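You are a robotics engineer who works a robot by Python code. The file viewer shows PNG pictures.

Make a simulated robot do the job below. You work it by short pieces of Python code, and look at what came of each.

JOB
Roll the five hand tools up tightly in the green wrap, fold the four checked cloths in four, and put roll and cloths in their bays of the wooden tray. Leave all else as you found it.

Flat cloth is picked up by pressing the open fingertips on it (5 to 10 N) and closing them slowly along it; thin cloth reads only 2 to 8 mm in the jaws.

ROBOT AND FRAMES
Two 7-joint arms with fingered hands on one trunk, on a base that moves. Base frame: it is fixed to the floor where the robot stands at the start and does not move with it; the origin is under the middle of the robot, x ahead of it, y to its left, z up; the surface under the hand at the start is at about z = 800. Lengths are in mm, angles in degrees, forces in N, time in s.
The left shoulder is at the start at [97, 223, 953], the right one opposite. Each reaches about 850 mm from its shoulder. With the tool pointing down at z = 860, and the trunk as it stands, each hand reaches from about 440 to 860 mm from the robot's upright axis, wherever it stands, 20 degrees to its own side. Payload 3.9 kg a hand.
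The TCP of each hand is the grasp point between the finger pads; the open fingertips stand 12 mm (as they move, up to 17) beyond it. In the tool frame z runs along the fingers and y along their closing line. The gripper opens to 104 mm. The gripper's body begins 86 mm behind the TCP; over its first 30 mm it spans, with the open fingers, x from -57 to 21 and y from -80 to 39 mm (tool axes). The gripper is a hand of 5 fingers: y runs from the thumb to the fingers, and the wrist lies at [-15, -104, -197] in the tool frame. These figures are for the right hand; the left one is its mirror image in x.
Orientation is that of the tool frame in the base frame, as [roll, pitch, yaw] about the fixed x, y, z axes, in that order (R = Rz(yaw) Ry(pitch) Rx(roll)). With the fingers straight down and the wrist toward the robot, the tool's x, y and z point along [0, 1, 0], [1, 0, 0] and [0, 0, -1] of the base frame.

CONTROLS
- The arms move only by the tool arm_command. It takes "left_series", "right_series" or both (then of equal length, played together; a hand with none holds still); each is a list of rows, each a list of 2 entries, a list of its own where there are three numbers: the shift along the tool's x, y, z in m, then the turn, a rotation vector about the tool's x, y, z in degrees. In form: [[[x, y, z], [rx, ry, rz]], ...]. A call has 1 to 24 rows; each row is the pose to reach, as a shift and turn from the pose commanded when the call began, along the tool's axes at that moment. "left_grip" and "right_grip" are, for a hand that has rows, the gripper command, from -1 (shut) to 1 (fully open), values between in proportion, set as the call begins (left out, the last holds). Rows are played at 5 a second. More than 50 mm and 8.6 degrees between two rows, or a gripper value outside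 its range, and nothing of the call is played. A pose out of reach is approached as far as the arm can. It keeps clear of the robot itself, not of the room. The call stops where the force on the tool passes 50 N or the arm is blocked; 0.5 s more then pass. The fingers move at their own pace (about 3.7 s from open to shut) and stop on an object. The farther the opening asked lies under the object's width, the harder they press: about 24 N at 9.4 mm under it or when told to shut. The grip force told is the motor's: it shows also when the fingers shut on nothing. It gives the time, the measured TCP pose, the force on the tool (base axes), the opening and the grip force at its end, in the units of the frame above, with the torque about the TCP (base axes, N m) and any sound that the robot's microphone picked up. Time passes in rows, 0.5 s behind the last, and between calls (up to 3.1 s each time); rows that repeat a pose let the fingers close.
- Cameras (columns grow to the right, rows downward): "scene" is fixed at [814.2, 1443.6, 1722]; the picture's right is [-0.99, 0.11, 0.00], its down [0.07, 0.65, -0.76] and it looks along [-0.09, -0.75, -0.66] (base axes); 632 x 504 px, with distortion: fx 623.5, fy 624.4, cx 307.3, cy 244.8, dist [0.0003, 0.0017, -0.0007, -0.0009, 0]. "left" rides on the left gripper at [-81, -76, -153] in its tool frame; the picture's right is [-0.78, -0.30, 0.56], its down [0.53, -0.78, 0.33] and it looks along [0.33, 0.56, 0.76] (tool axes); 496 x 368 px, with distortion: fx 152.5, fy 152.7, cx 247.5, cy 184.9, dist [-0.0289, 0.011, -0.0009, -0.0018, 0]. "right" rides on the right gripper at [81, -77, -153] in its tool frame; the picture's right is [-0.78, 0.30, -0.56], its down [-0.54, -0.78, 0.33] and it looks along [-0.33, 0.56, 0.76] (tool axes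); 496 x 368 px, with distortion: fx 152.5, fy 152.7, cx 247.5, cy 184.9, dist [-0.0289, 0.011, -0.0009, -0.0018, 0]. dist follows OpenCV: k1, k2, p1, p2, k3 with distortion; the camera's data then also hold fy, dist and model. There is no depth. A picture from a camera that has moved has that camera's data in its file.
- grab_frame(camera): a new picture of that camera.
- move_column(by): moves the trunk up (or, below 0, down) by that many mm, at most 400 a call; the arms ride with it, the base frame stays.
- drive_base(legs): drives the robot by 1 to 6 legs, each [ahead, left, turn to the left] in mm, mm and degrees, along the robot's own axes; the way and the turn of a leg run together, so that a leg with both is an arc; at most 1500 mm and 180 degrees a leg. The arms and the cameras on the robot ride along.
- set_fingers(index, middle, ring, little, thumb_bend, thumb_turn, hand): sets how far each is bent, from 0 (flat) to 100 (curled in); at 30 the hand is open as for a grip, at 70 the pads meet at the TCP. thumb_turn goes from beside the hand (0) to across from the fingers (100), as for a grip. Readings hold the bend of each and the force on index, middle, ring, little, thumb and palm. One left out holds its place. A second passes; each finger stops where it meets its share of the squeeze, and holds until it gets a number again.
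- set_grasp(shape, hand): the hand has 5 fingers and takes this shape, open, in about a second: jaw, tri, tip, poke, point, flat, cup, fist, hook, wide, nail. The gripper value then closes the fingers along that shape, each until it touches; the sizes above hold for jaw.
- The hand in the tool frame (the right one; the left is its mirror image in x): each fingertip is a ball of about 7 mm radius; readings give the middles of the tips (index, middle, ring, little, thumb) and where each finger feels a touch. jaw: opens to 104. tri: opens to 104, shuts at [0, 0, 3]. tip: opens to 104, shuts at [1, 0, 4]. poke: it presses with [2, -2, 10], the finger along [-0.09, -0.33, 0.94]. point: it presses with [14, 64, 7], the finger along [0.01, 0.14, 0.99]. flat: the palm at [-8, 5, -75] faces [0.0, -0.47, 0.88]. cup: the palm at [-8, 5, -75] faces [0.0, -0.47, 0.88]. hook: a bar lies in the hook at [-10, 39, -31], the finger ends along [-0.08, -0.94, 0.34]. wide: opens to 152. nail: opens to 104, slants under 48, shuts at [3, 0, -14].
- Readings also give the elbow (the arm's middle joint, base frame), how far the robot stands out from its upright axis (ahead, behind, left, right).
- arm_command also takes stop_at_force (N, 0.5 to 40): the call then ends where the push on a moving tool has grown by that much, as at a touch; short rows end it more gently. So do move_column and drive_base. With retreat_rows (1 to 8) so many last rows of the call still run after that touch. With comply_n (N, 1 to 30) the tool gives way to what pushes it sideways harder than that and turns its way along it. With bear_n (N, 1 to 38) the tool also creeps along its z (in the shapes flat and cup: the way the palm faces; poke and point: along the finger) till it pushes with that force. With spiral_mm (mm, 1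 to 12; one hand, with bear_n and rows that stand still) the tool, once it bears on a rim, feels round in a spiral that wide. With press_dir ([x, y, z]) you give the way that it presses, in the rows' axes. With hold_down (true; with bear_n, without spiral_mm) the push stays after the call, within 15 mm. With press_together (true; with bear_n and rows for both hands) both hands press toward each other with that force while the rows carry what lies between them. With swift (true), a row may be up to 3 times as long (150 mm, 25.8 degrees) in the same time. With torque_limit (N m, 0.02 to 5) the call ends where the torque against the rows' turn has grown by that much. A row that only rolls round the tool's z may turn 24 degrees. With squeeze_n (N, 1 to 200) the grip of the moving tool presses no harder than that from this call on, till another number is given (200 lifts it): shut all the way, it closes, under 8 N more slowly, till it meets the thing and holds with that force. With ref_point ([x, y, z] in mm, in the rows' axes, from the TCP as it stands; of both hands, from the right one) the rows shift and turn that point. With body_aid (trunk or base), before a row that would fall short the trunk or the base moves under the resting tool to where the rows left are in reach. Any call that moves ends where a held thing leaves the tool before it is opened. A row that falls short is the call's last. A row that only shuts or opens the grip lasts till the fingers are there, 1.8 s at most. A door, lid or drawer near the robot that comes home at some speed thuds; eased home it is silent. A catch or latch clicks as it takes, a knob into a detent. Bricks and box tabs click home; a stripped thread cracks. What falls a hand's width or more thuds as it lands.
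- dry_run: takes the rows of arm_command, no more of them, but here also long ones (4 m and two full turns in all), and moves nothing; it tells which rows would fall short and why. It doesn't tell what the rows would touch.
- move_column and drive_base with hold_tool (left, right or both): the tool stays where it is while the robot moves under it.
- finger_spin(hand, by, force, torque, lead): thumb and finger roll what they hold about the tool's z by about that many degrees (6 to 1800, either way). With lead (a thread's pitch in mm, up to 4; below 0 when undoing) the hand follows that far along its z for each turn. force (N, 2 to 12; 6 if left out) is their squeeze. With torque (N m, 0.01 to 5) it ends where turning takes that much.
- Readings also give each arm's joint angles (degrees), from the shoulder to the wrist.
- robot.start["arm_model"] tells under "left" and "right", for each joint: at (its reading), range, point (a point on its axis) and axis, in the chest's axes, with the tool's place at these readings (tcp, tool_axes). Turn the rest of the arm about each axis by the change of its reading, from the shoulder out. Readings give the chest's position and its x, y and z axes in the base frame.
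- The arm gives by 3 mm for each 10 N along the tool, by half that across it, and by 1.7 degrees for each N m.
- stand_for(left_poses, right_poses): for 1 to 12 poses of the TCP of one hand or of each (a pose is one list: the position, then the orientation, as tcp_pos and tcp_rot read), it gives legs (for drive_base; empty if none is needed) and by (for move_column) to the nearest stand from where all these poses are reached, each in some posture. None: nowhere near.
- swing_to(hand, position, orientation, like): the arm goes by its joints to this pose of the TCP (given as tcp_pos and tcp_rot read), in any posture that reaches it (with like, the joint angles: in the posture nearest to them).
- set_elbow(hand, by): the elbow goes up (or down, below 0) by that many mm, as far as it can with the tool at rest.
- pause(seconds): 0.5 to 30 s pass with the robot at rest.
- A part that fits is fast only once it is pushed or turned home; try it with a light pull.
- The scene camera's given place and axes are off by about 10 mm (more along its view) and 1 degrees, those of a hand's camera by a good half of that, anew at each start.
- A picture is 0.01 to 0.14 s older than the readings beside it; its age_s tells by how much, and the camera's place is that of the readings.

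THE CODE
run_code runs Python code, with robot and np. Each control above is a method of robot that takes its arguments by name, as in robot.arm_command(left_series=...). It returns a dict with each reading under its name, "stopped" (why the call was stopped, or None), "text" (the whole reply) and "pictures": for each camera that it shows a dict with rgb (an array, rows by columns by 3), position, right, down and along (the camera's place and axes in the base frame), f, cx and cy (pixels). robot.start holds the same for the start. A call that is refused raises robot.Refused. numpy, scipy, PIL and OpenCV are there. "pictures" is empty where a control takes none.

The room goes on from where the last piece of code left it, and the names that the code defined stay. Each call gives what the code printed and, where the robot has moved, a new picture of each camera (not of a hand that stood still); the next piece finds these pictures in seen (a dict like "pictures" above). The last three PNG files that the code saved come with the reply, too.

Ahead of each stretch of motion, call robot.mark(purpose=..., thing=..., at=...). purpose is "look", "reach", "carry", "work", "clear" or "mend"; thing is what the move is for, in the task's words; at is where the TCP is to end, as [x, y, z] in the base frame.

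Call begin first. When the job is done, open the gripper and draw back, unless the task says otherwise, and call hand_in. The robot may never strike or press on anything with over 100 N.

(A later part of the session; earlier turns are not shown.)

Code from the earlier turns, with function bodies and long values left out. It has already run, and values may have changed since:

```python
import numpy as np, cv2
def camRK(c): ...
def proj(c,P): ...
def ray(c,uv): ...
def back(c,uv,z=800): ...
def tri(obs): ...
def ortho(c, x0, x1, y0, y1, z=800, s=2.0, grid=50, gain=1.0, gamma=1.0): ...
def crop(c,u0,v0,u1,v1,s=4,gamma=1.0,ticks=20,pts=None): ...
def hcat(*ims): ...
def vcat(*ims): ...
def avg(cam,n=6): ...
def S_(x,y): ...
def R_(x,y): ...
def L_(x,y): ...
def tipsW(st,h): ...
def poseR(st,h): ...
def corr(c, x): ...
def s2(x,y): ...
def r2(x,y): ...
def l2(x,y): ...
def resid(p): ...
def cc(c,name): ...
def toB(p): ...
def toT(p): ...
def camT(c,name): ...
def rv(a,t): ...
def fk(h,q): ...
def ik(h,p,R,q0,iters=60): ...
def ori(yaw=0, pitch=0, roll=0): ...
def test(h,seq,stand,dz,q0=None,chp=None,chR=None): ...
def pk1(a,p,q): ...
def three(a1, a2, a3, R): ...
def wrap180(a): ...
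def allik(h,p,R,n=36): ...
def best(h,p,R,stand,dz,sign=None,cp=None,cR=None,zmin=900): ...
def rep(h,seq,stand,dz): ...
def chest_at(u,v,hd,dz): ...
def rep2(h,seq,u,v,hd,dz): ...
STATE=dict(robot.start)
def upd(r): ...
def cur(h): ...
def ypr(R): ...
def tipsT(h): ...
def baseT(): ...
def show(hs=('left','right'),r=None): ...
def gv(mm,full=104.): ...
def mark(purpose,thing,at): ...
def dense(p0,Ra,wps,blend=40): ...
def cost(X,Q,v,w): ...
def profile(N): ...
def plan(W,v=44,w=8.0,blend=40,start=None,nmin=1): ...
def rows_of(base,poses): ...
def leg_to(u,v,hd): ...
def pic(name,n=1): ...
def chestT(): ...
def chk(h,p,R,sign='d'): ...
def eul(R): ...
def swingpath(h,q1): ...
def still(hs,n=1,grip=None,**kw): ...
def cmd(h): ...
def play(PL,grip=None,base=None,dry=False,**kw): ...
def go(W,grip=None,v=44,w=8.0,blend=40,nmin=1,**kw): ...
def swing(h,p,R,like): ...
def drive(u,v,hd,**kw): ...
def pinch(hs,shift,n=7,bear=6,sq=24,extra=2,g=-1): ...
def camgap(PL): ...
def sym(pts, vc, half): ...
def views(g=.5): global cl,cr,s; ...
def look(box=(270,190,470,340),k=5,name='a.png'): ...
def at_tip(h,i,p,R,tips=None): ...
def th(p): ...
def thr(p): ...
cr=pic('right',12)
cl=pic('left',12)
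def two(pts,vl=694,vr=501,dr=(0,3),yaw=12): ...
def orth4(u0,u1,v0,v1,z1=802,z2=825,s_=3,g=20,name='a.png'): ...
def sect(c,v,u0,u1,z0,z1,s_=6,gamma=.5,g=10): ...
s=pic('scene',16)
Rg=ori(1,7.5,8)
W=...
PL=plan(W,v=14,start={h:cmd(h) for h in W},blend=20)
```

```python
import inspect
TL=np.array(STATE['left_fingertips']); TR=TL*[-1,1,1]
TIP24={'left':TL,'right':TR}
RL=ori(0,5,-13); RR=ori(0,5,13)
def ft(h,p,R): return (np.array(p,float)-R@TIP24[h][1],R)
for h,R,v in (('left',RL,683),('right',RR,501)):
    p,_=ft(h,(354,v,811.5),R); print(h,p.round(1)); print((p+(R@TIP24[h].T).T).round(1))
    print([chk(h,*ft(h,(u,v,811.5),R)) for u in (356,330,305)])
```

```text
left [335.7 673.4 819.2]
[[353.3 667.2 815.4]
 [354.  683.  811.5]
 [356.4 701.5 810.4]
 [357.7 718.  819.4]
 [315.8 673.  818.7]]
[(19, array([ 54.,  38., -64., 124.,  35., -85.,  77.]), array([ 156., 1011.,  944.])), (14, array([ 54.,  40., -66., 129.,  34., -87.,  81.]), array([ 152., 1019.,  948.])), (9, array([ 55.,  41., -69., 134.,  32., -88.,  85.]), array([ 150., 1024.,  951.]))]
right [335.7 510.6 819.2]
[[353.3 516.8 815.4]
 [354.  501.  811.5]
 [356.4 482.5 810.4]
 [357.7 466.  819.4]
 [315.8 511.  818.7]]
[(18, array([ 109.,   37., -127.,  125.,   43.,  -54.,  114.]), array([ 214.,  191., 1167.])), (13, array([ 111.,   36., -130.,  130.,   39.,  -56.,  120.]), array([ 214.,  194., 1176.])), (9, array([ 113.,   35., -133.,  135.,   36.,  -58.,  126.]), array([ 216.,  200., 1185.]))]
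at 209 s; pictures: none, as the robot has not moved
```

```python
RL=ori(0,5,-11); RR=ori(0,5,11)
up=np.array([0,0,3.8])
def ftc(h,p,R): q,R=ft(h,p,R); return (q+up,R)
W={'right':[((404,623,850),Rg),((400,612,876),None),((350,530,874),RR),ftc('right',(358,502,845),RR),ftc('right',(358,502,819),RR)],
   'left':[((325,760,885),None),((328,690,868),RL),ftc('left',(352,692,845),RL),ftc('left',(352,692,821),RL)]}
PL=plan(W,v=15,start={h:cmd(h) for h in W},blend=20)
print(len(PL['right']),camgap(PL))
assert camgap(PL)>60
mark('mend','green wrap',(338,600,825))
r=play(PL,grip={'right':gv(24)})
print(tipsT('left'));print(tipsT('right'))
views()
vcat(hcat(crop(cr,60,60,330,260,s=3.4,gamma=.5,ticks=0),crop(cl,166,60,436,260,s=3.4,gamma=.45,ticks=0)),crop(s,310,200,460,330,s=6,gamma=.5,ticks=0)).save('a.png')
```

```text
15 69.23816368308484
right T [338.7 510.3 828. ] ypr [-0.4  5.5 10.6] F [ 0.1 -0.2 -0.2] gap 24.1 gf 0.1 ff [0.0, 0.0, 0.0, 0.0, 0.0, 0.0] q [ 104.   40. -117.  126.   47.  -62.  106.]
left T [333.6 683.1 828.4] ypr [  0.1   5.3 -10.7] F [0.  0.  0.2] gap 24.8 gf 0.0 ff [0.1, 0.0, 0.0, 0.1, 0.0, 0.1] q [ 82.  43. -93. 126.  43. -75.  94.]
[[351.2 677.  824.3]
 [351.9 693.  820.9]
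 [354.3 711.5 820.6]
 [355.7 727.7 830.2]
 [313.7 682.8 828. ]]
[[357.6 517.  824.4]
 [356.7 500.2 821. ]
 [357.8 482.2 820.9]
 [360.8 466.2 829.2]
 [318.3 511.2 827.2]]
at 213 s; pictures: scene, right, left, a.png
```

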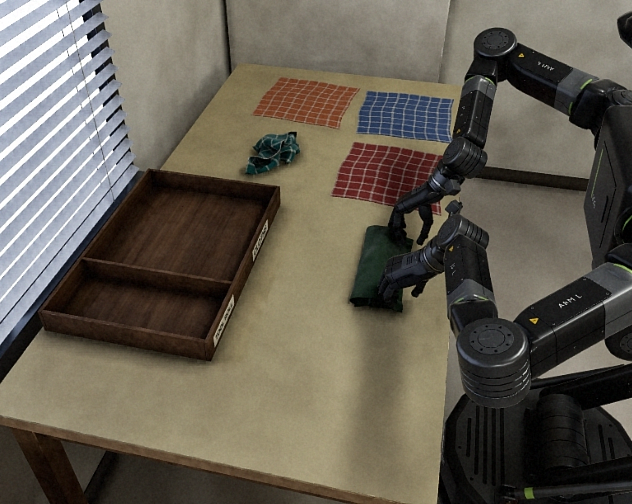

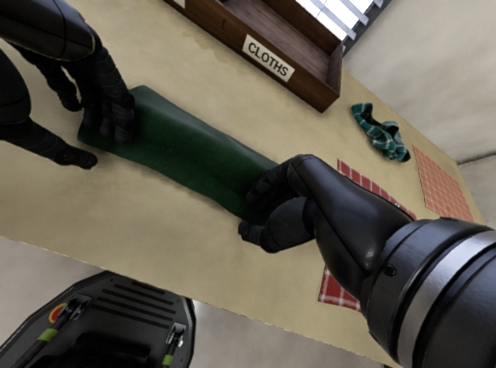

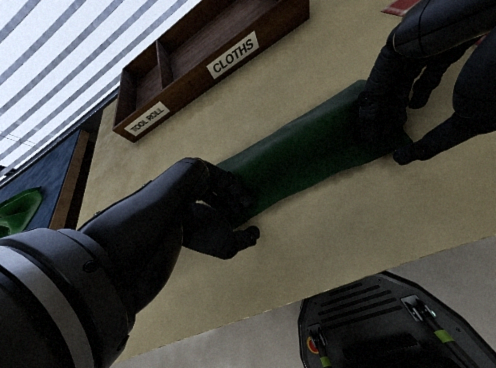

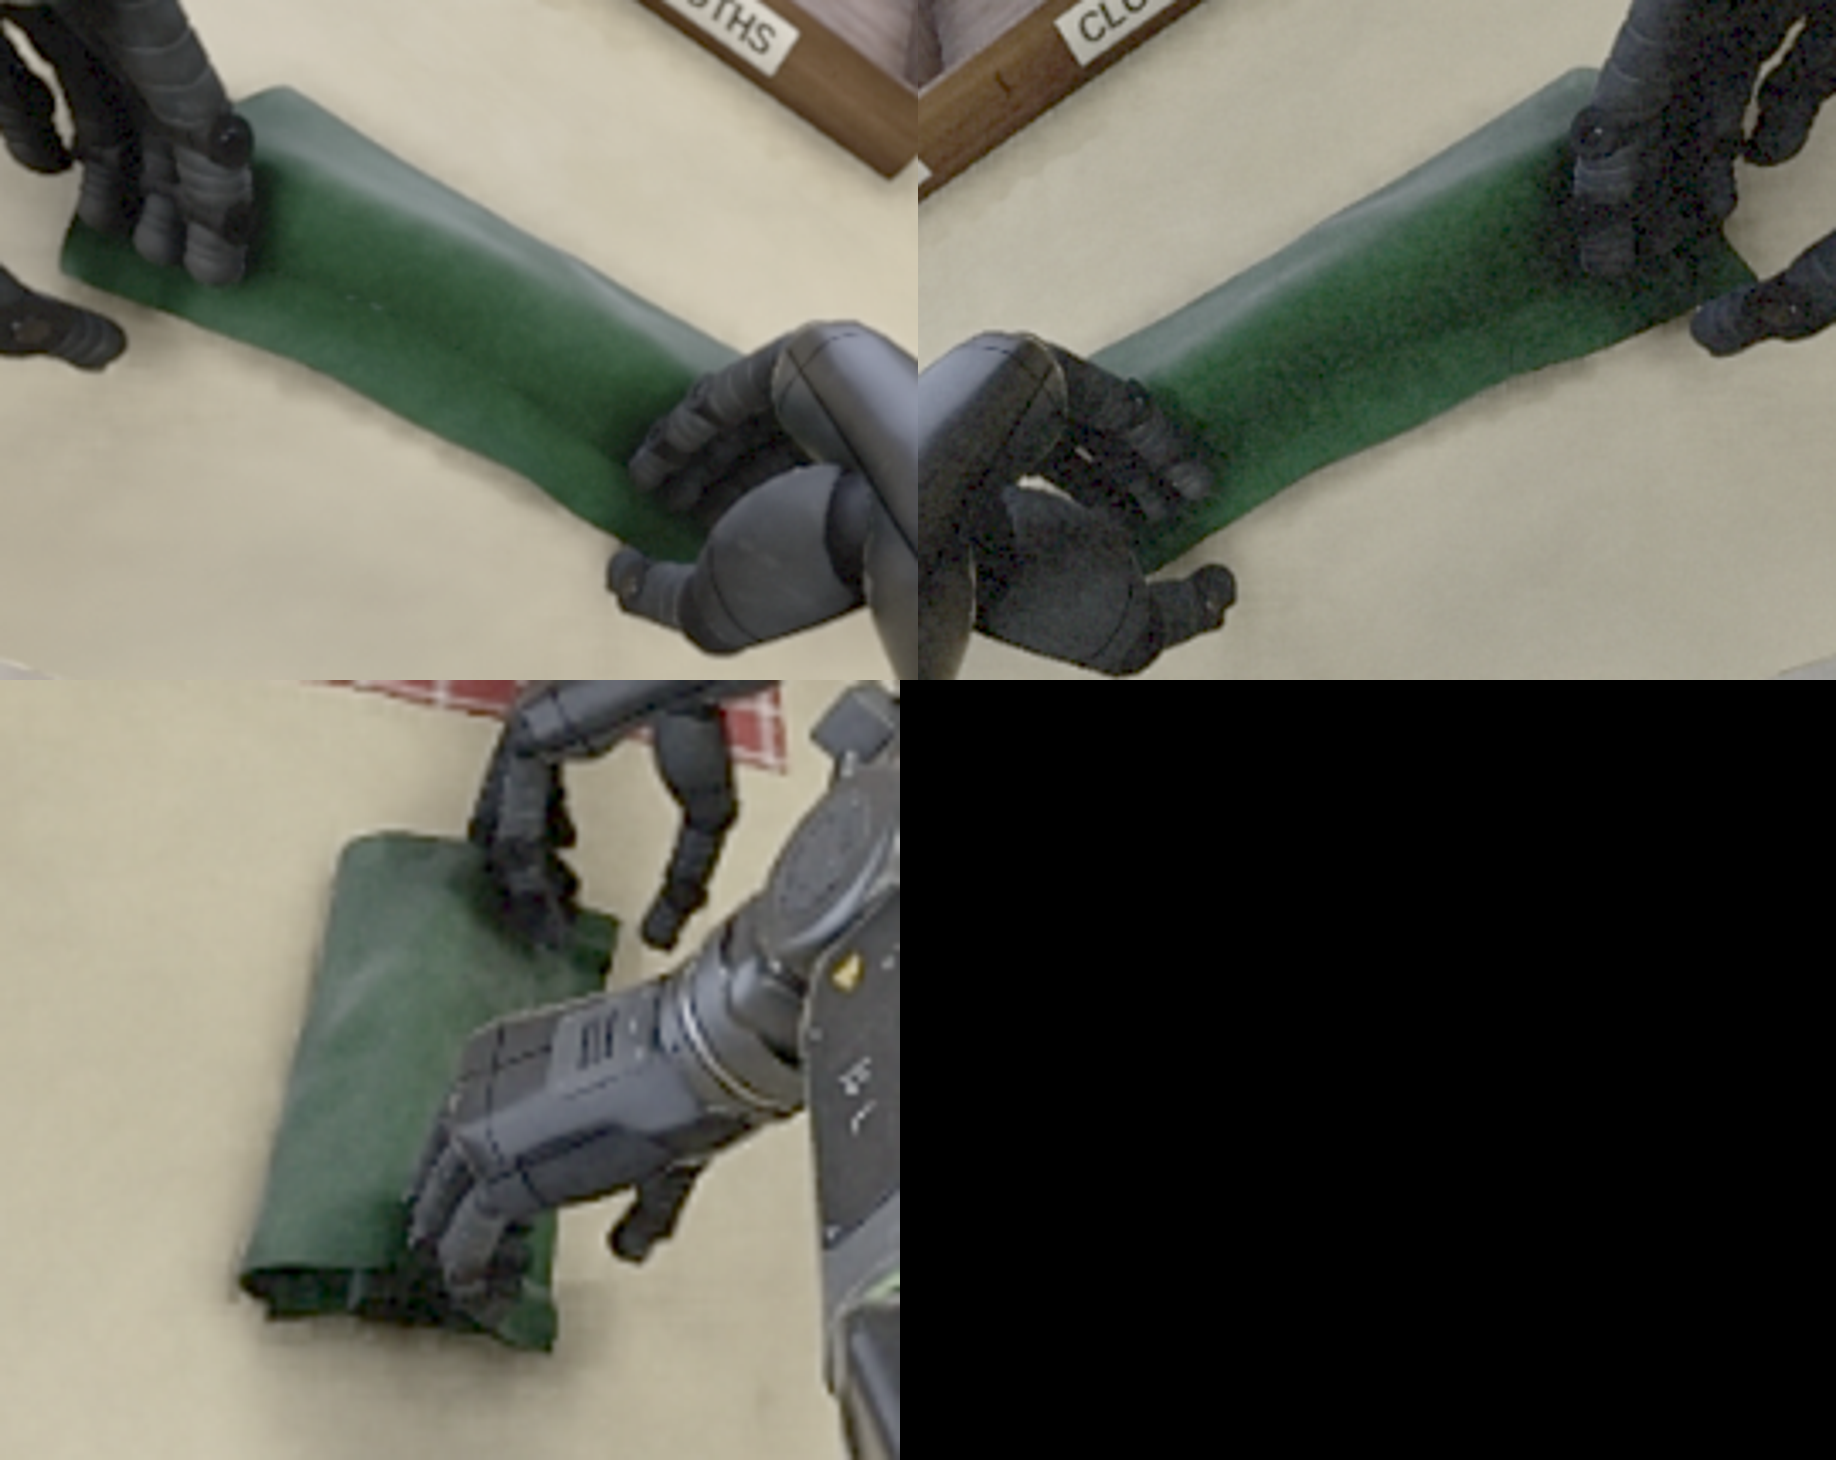

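```python
def rel(d,**kw):
    return go({h:[(cmd(h)[0]+np.array(x,float),cmd(h)[1]) for x in (xs if np.ndim(xs)==2 else [xs])] for h,xs in d.items()},**kw)
r=rel({'left':(-1,0,-8.5),'right':(0,0,-8.5)},v=5)
print(tipsT('left')[:3]);print(tipsT('right')[:3])
```

```text
left T [332.3 683.7 819.5] ypr [  0.1   5.2 -10.7] F [0.  0.2 0.3] gap 24.8 gf 0.0 ff [0.0, 0.1, 0.0, 0.0, 0.0, 0.1] q [ 81.  43. -94. 126.  42. -74.  94.]
right T [339.4 510.3 818.8] ypr [-0.4  5.5 10.6] F [ 0.1 -0.2 -0.1] gap 24.1 gf 0.1 ff [0.1, 0.0, 0.0, 0.0, 0.1, 0.0] q [ 102.   39. -117.  125.   45.  -61.  106.]
[[349.9 677.6 815.4]
 [350.6 693.6 812.1]
 [353.  712.1 811.7]]
[[358.3 516.9 815.2]
 [357.5 500.1 811.8]
 [358.6 482.1 811.7]]
at 214 s; pictures: scene, right, left
```

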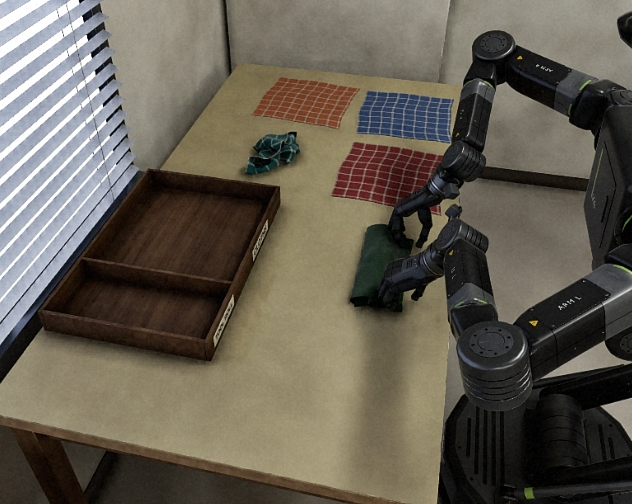

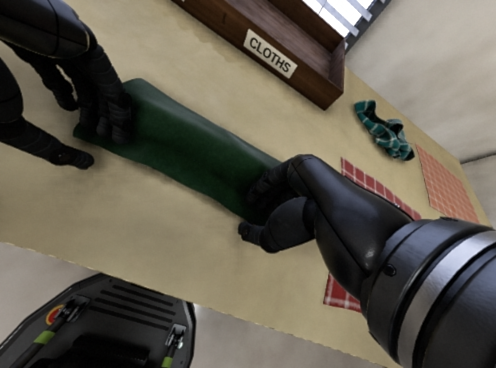

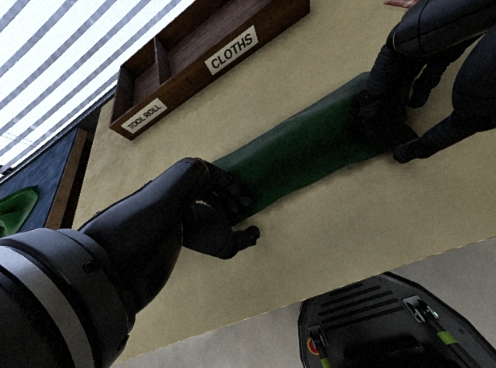

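```python
mark('mend','green wrap',(290,600,818))
r=rel({'left':[(-3,0,-1.3),(-44,0,-1.6)],'right':[(-3,0,-1.3),(-51,0,-1.6)]},v=7,blend=1)
print(tipsT('left')[:3]);print(tipsT('right')[:3])
views()
vcat(hcat(crop(cr,60,40,330,240,s=3.4,gamma=.5,ticks=0),crop(cl,166,40,436,240,s=3.4,gamma=.45,ticks=0)),crop(s,310,200,460,330,s=6,gamma=.5,ticks=0)).save('a.png')
orth4(290,470,450,750,z1=803,z2=825,name='b.png')
```

```text
left T [288.9 683.5 818.4] ypr [  0.1   5.2 -10.7] F [0. 0. 0.] gap 24.8 gf 0.1 ff [0.0, 0.0, 0.0, 0.0, 0.0, 0.0] q [ 80.  44. -96. 134.  38. -79. 100.]
right T [287.5 510.9 817.9] ypr [-0.3  5.5 10.5] F [ 0.1  0.3 -0.2] gap 22.8 gf 0.0 ff [0.0, 0.0, 0.0, 0.1, 0.1, 0.0] q [ 100.   41. -117.  134.   40.  -68.  113.]
[[306.5 677.4 814.3]
 [307.2 693.4 811. ]
 [309.6 711.9 810.6]]
[[306.4 517.6 814.3]
 [305.2 500.1 809.9]
 [306.7 482.8 810.9]]
at 216 s; pictures: scene, right, left, a.png, b.png
```

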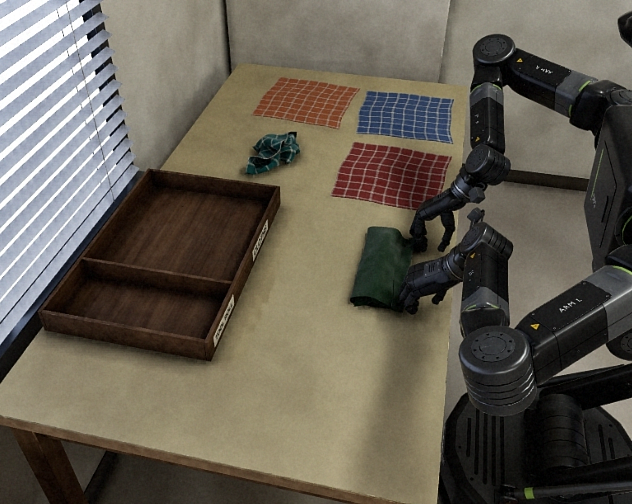

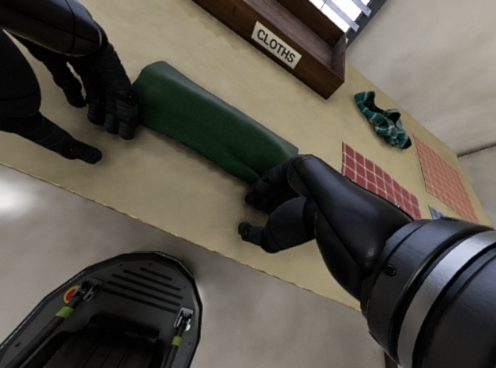

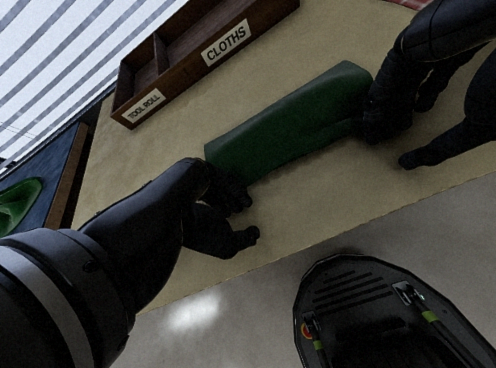

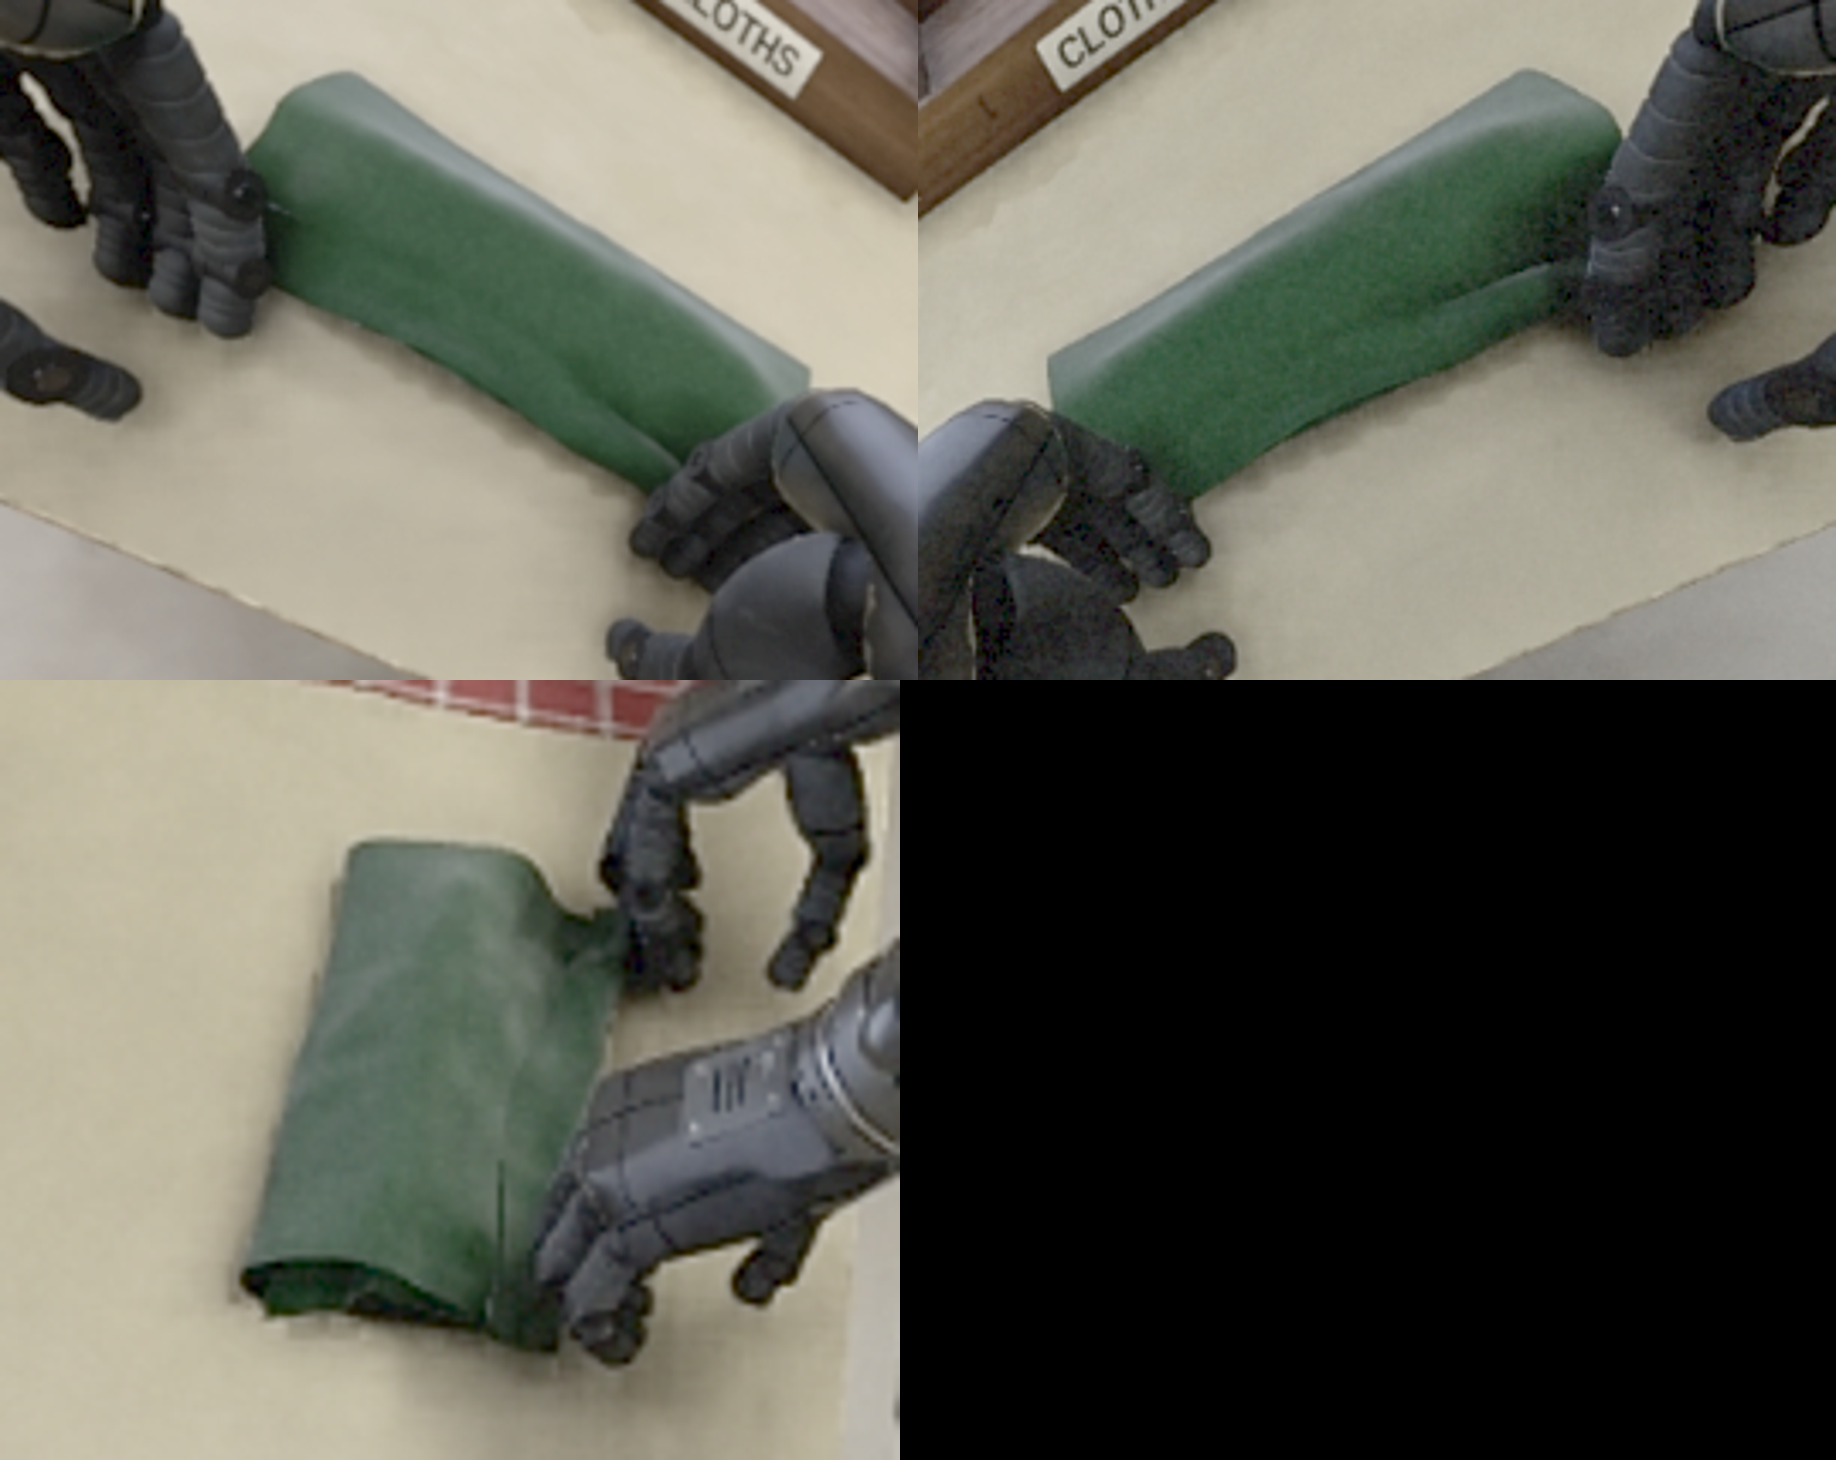

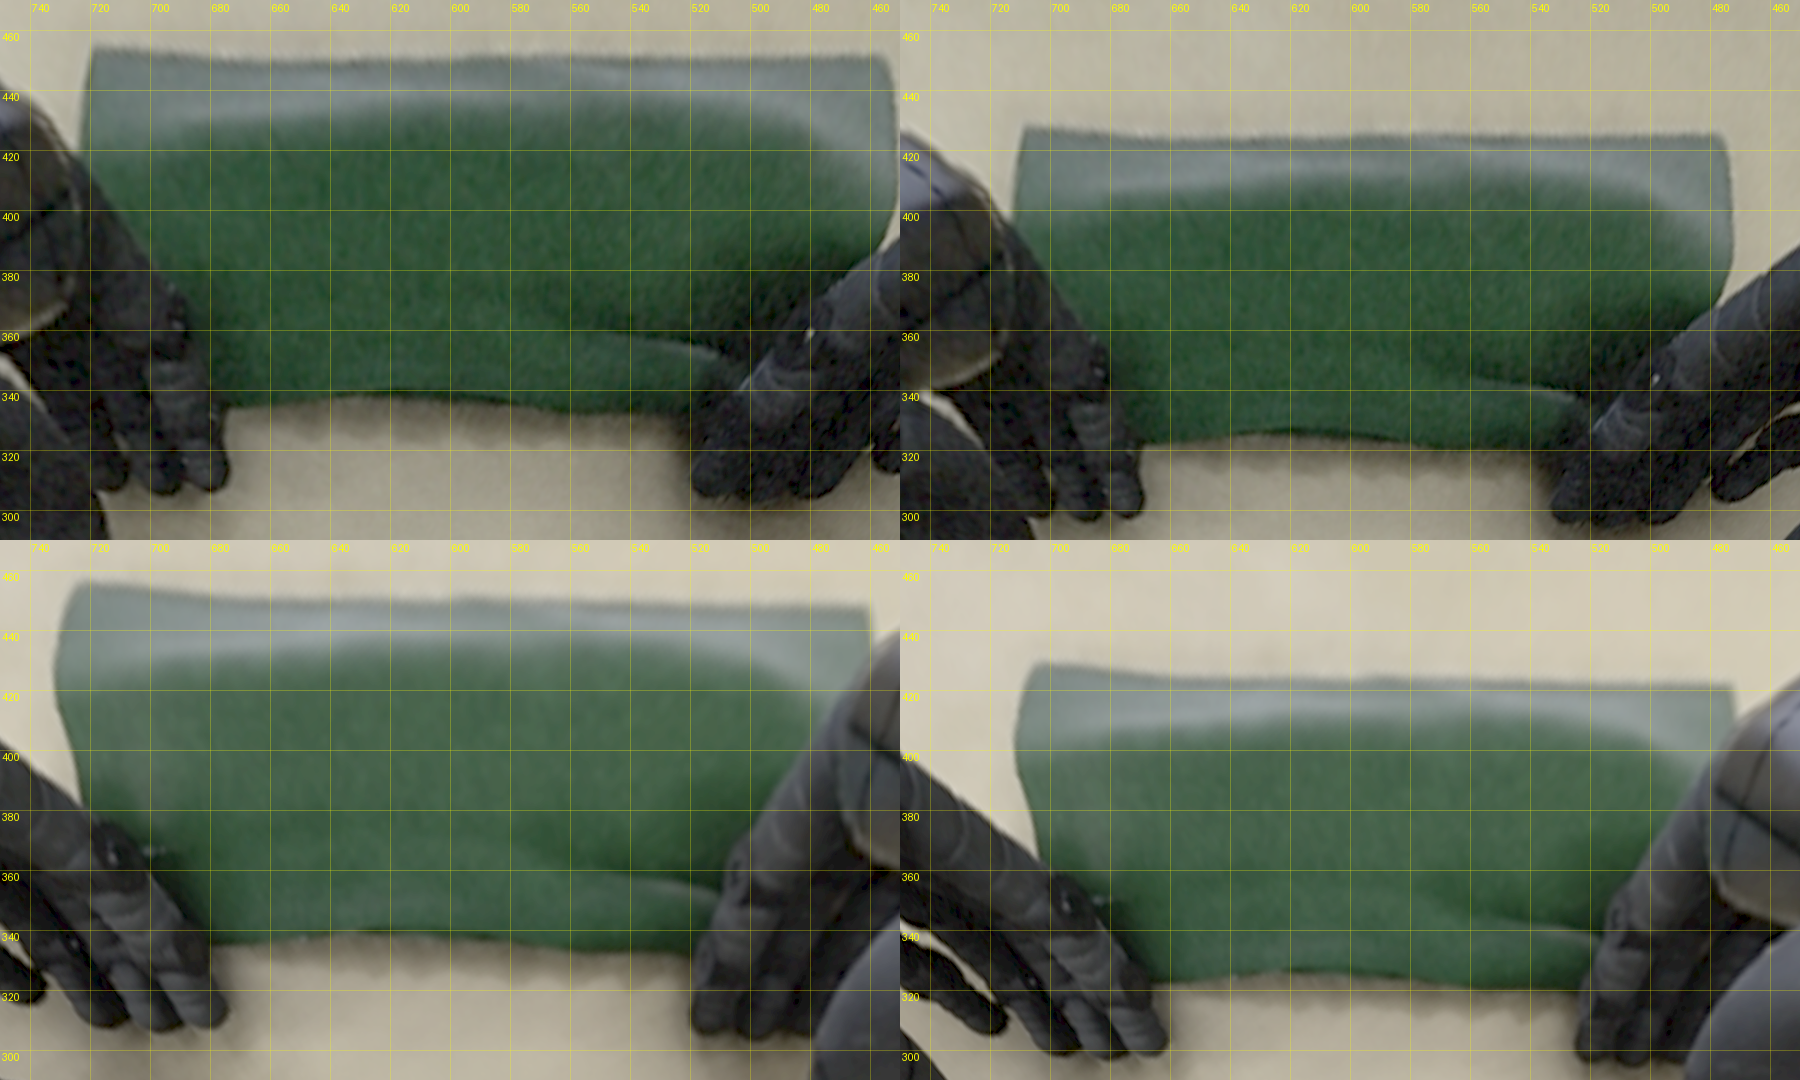

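```python
s=pic('scene',20); cl=pic('left',12); cr=pic('right',12)
hcat(crop(s,385,228,425,320,s=10,gamma=.4,ticks=10),vcat(crop(cl,300,100,380,150,s=10,gamma=.35,ticks=10),crop(cr,200,140,270,190,s=10,gamma=.45,ticks=10))).save('a.png')
vcat(sect(s,718,300,460,785,850,s_=8,gamma=.4),ortho(s,300,400,460,740,z=808,s=4.5,gamma=.4,grid=20)).save('b.png')
```

```text
at 216 s; pictures: a.png, b.png
```

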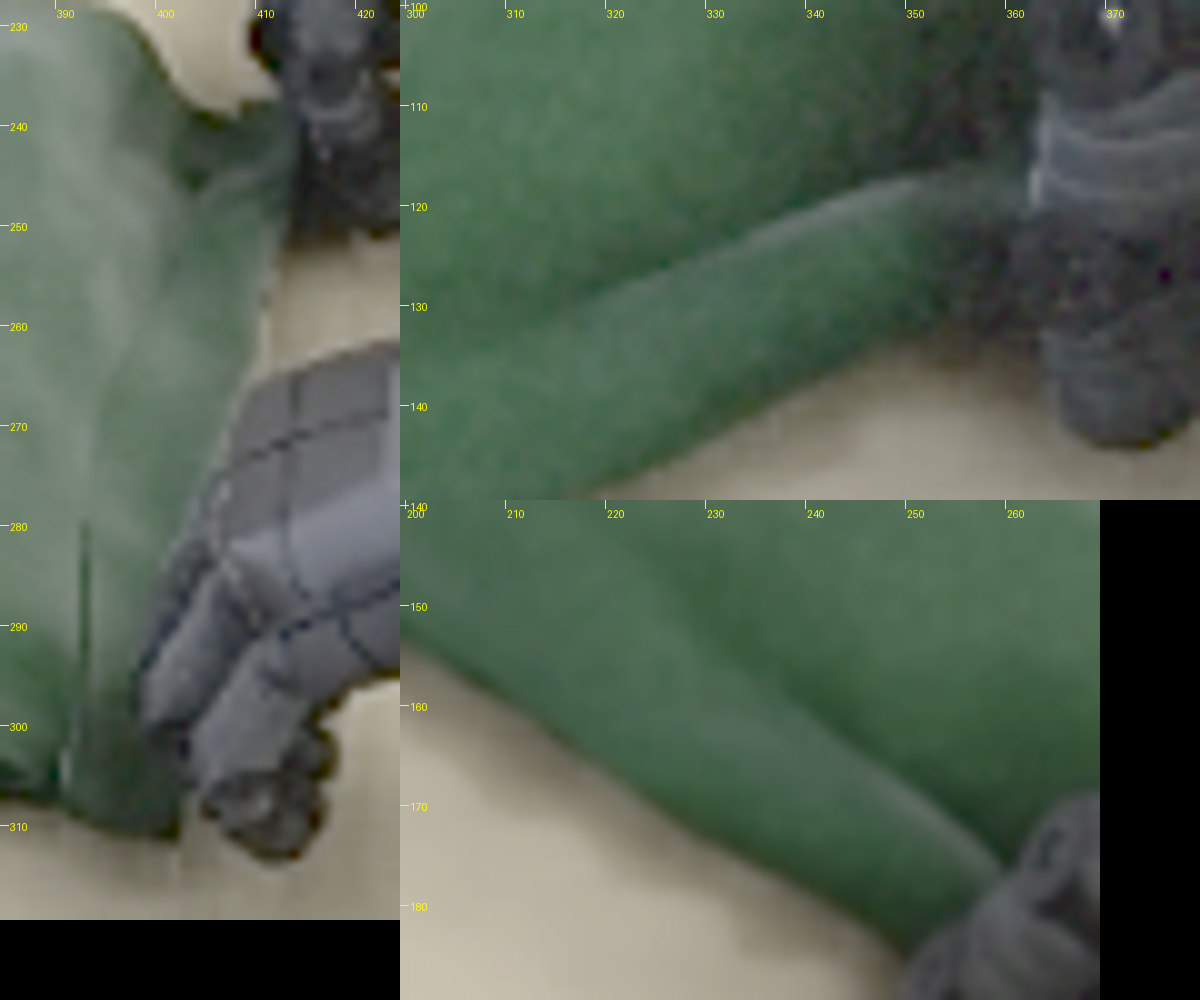

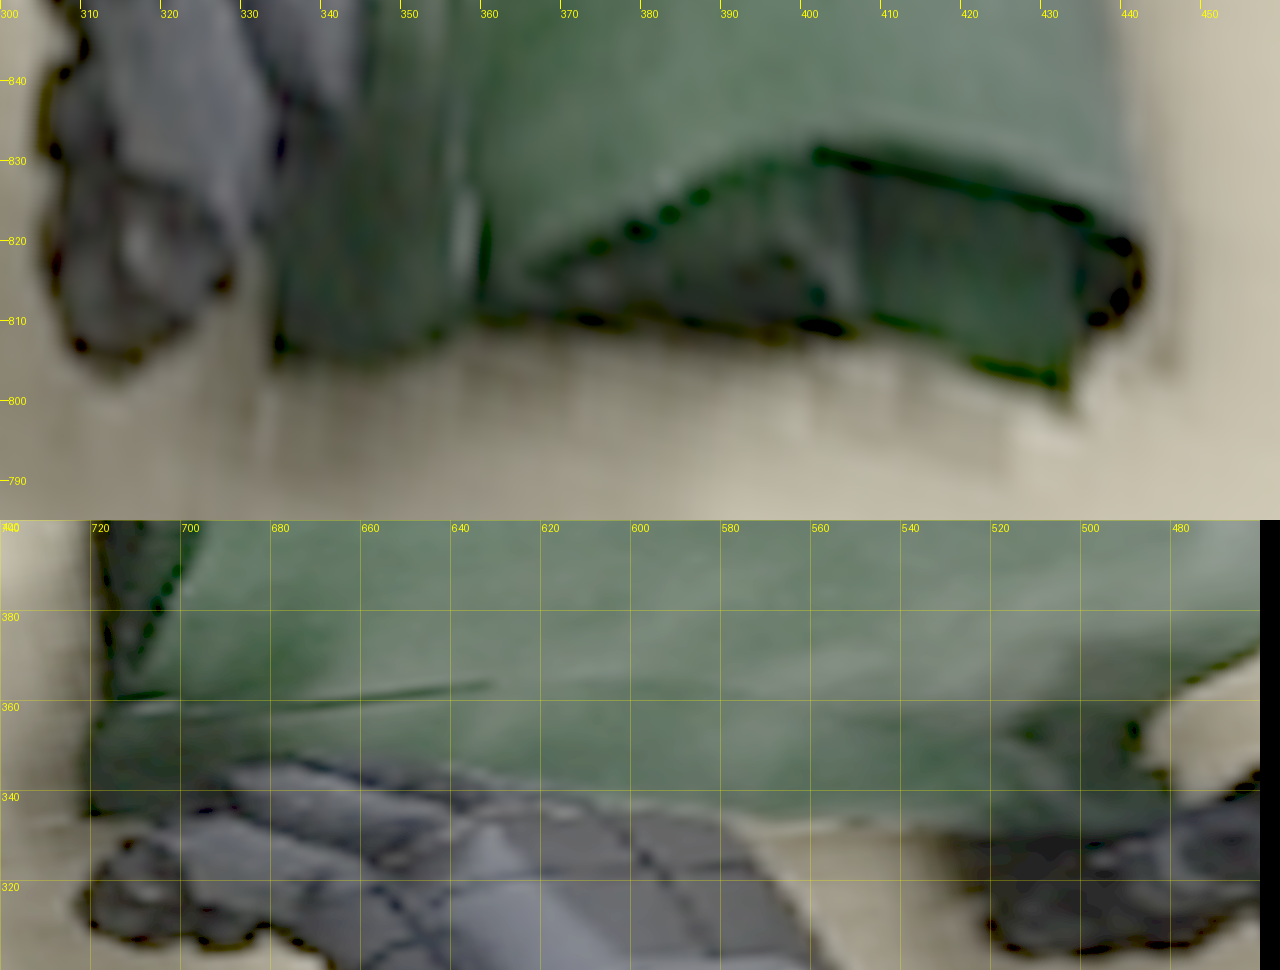

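```python
RL=ori(0,5,-18); RR=ori(0,5,18)
W={'left':[ftc('left',(308,690,832),RL),ftc('left',(352,682,842),RL),ftc('left',(354,682,828),RL),ftc('left',(354,682,812),RL)],
   'right':[ftc('right',(305,505,832),RR),ftc('right',(351,530,842),RR),ftc('right',(353,530,828),RR),ftc('right',(353,530,811.3),RR)]}
PL=plan(W,v=14,start={h:cmd(h) for h in W},blend=16)
print(len(PL['right']),camgap(PL))
assert camgap(PL)>60
mark('mend','green wrap',(335,600,819))
r=play(PL)
print(tipsT('left')[:3]);print(tipsT('right')[:3])
```

```text
9 74.51090953300627
left T [336.2 674.1 824.6] ypr [  0.1   4.6 -17.7] F [-1.7  2.1  9. ] gap 24.8 gf 0.1 ff [0.0, 0.0, 0.0, 0.1, 0.0, 0.0] q [ 79.  46. -93. 126.  40. -67.  96.]
right T [333.7 537.9 820.9] ypr [-0.3  5.2 17.6] F [-0.1  0.3 -0.3] gap 22.8 gf 0.0 ff [0.1, 0.1, 0.1, 0.0, 0.0, 0.1] q [  98.   40. -114.  125.   41.  -59.  111.]
[[354.1 666.8 821.1]
 [352.5 684.  816.6]
 [356.8 701.5 813.7]]
[[352.7 544.7 818.2]
 [351.4 528.  811.7]
 [352.6 510.6 810.6]]
at 218 s; pictures: scene, right, left
```

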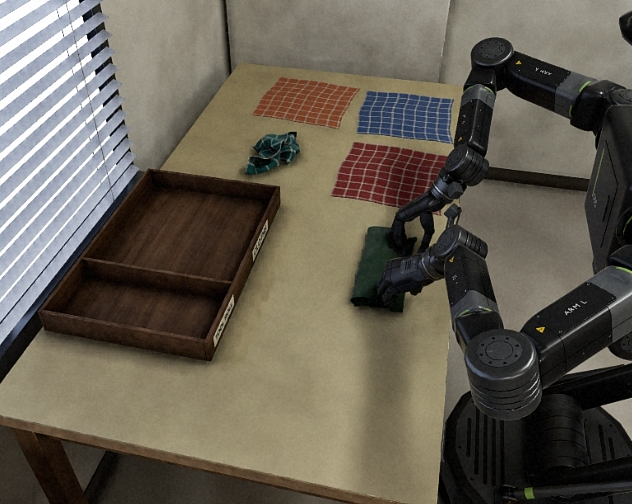

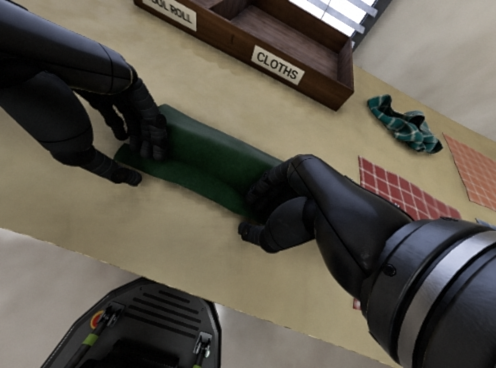

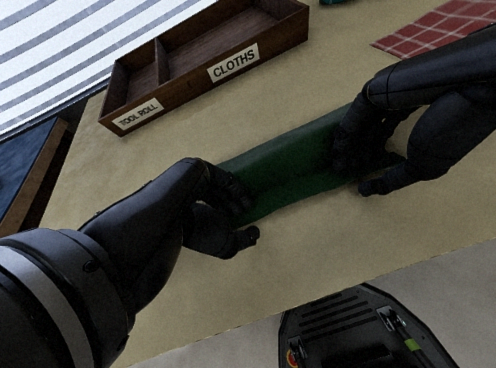

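```python
RL2=ori(0,-3,-18)
W={'left':[ftc('left',(352.5,682,811.0),RL2)],'right':[(cmd('right')[0]+[0,0,-1.3],RR)]}
r=go(W,v=6,w=3)
print(tipsT('left'));print(tipsT('right')[:3])
```

```text
left T [333.5 674.2 817.3] ypr [  0.1  -2.8 -17.6] F [0.  0.  2.8] gap 24.5 gf 0.0 ff [0.0, 0.1, 0.0, 0.0, 0.0, 0.1] q [ 75.  46. -94. 130.  26. -69. 100.]
right T [334.2 538.  819.3] ypr [-0.3  5.2 17.6] F [ 0.5  0.4 -0.2] gap 22.8 gf 0.1 ff [0.0, 0.0, 0.0, 0.1, 0.0, 0.0] q [  98.   40. -114.  125.   40.  -59.  111.]
[[352.3 667.7 816.4]
 [355.  682.6 811.6]
 [355.3 701.7 809.1]
 [355.4 718.9 816.9]
 [313.8 673.6 814.1]]
[[353.2 544.8 816.6]
 [351.9 528.  810.1]
 [353.1 510.7 809. ]]
at 219 s; pictures: scene, left
```

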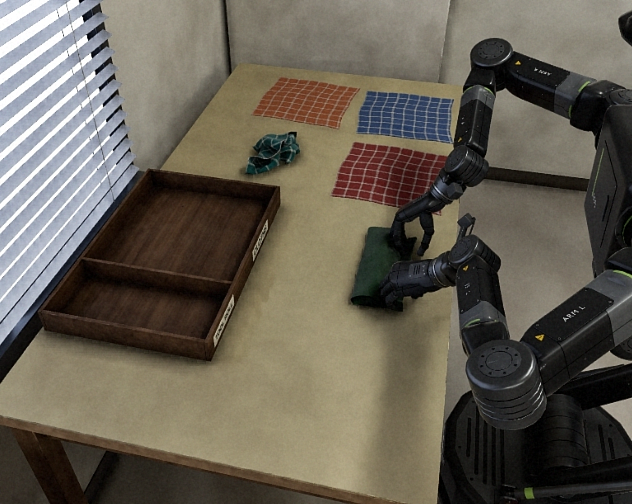

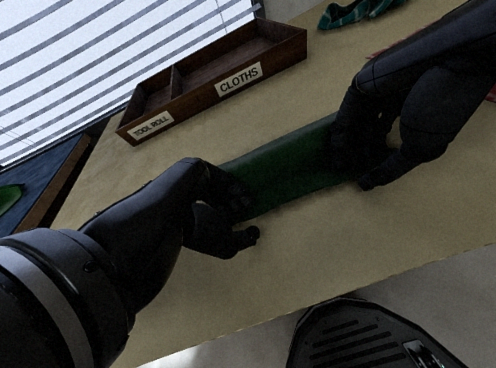

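```python
mark('mend','green wrap',(286,600,818))
r=rel({'left':[(-3,0,0.1),(-46,0,0.1)],'right':[(-2,0,-0.8),(-46,0,-0.8)]},v=7,blend=1)
print(tipsT('left')[:3]);print(tipsT('right')[:3])
views()
vcat(hcat(crop(cr,60,60,330,260,s=3.4,gamma=.5,ticks=0),crop(cl,166,60,436,260,s=3.4,gamma=.45,ticks=0)),crop(s,310,200,460,330,s=6,gamma=.5,ticks=0)).save('a.png')
orth4(280,470,450,750,z1=803,z2=825,name='b.png')
```

```text
left T [286.8 674.5 817.5] ypr [  0.2  -2.9 -18. ] F [0.4 0.  0.9] gap 23.4 gf 0.1 ff [0.1, 0.0, 0.0, 0.1, 0.0, 0.1] q [ 73.  48. -96. 138.  21. -75. 105.]
right T [288.  537.6 819.3] ypr [-0.3  5.2 17.6] F [ 0.2  0.3 -0.1] gap 23.4 gf 0.0 ff [0.1, 0.0, 0.1, 0.1, 0.1, 0.0] q [  97.   40. -115.  134.   36.  -65.  117.]
[[305.7 668.  816.7]
 [306.7 684.2 811.2]
 [306.3 700.  810.1]]
[[306.9 544.4 816.6]
 [307.6 528.  810.3]
 [306.8 510.3 809. ]]
at 222 s; pictures: scene, right, left, a.png, b.png
```

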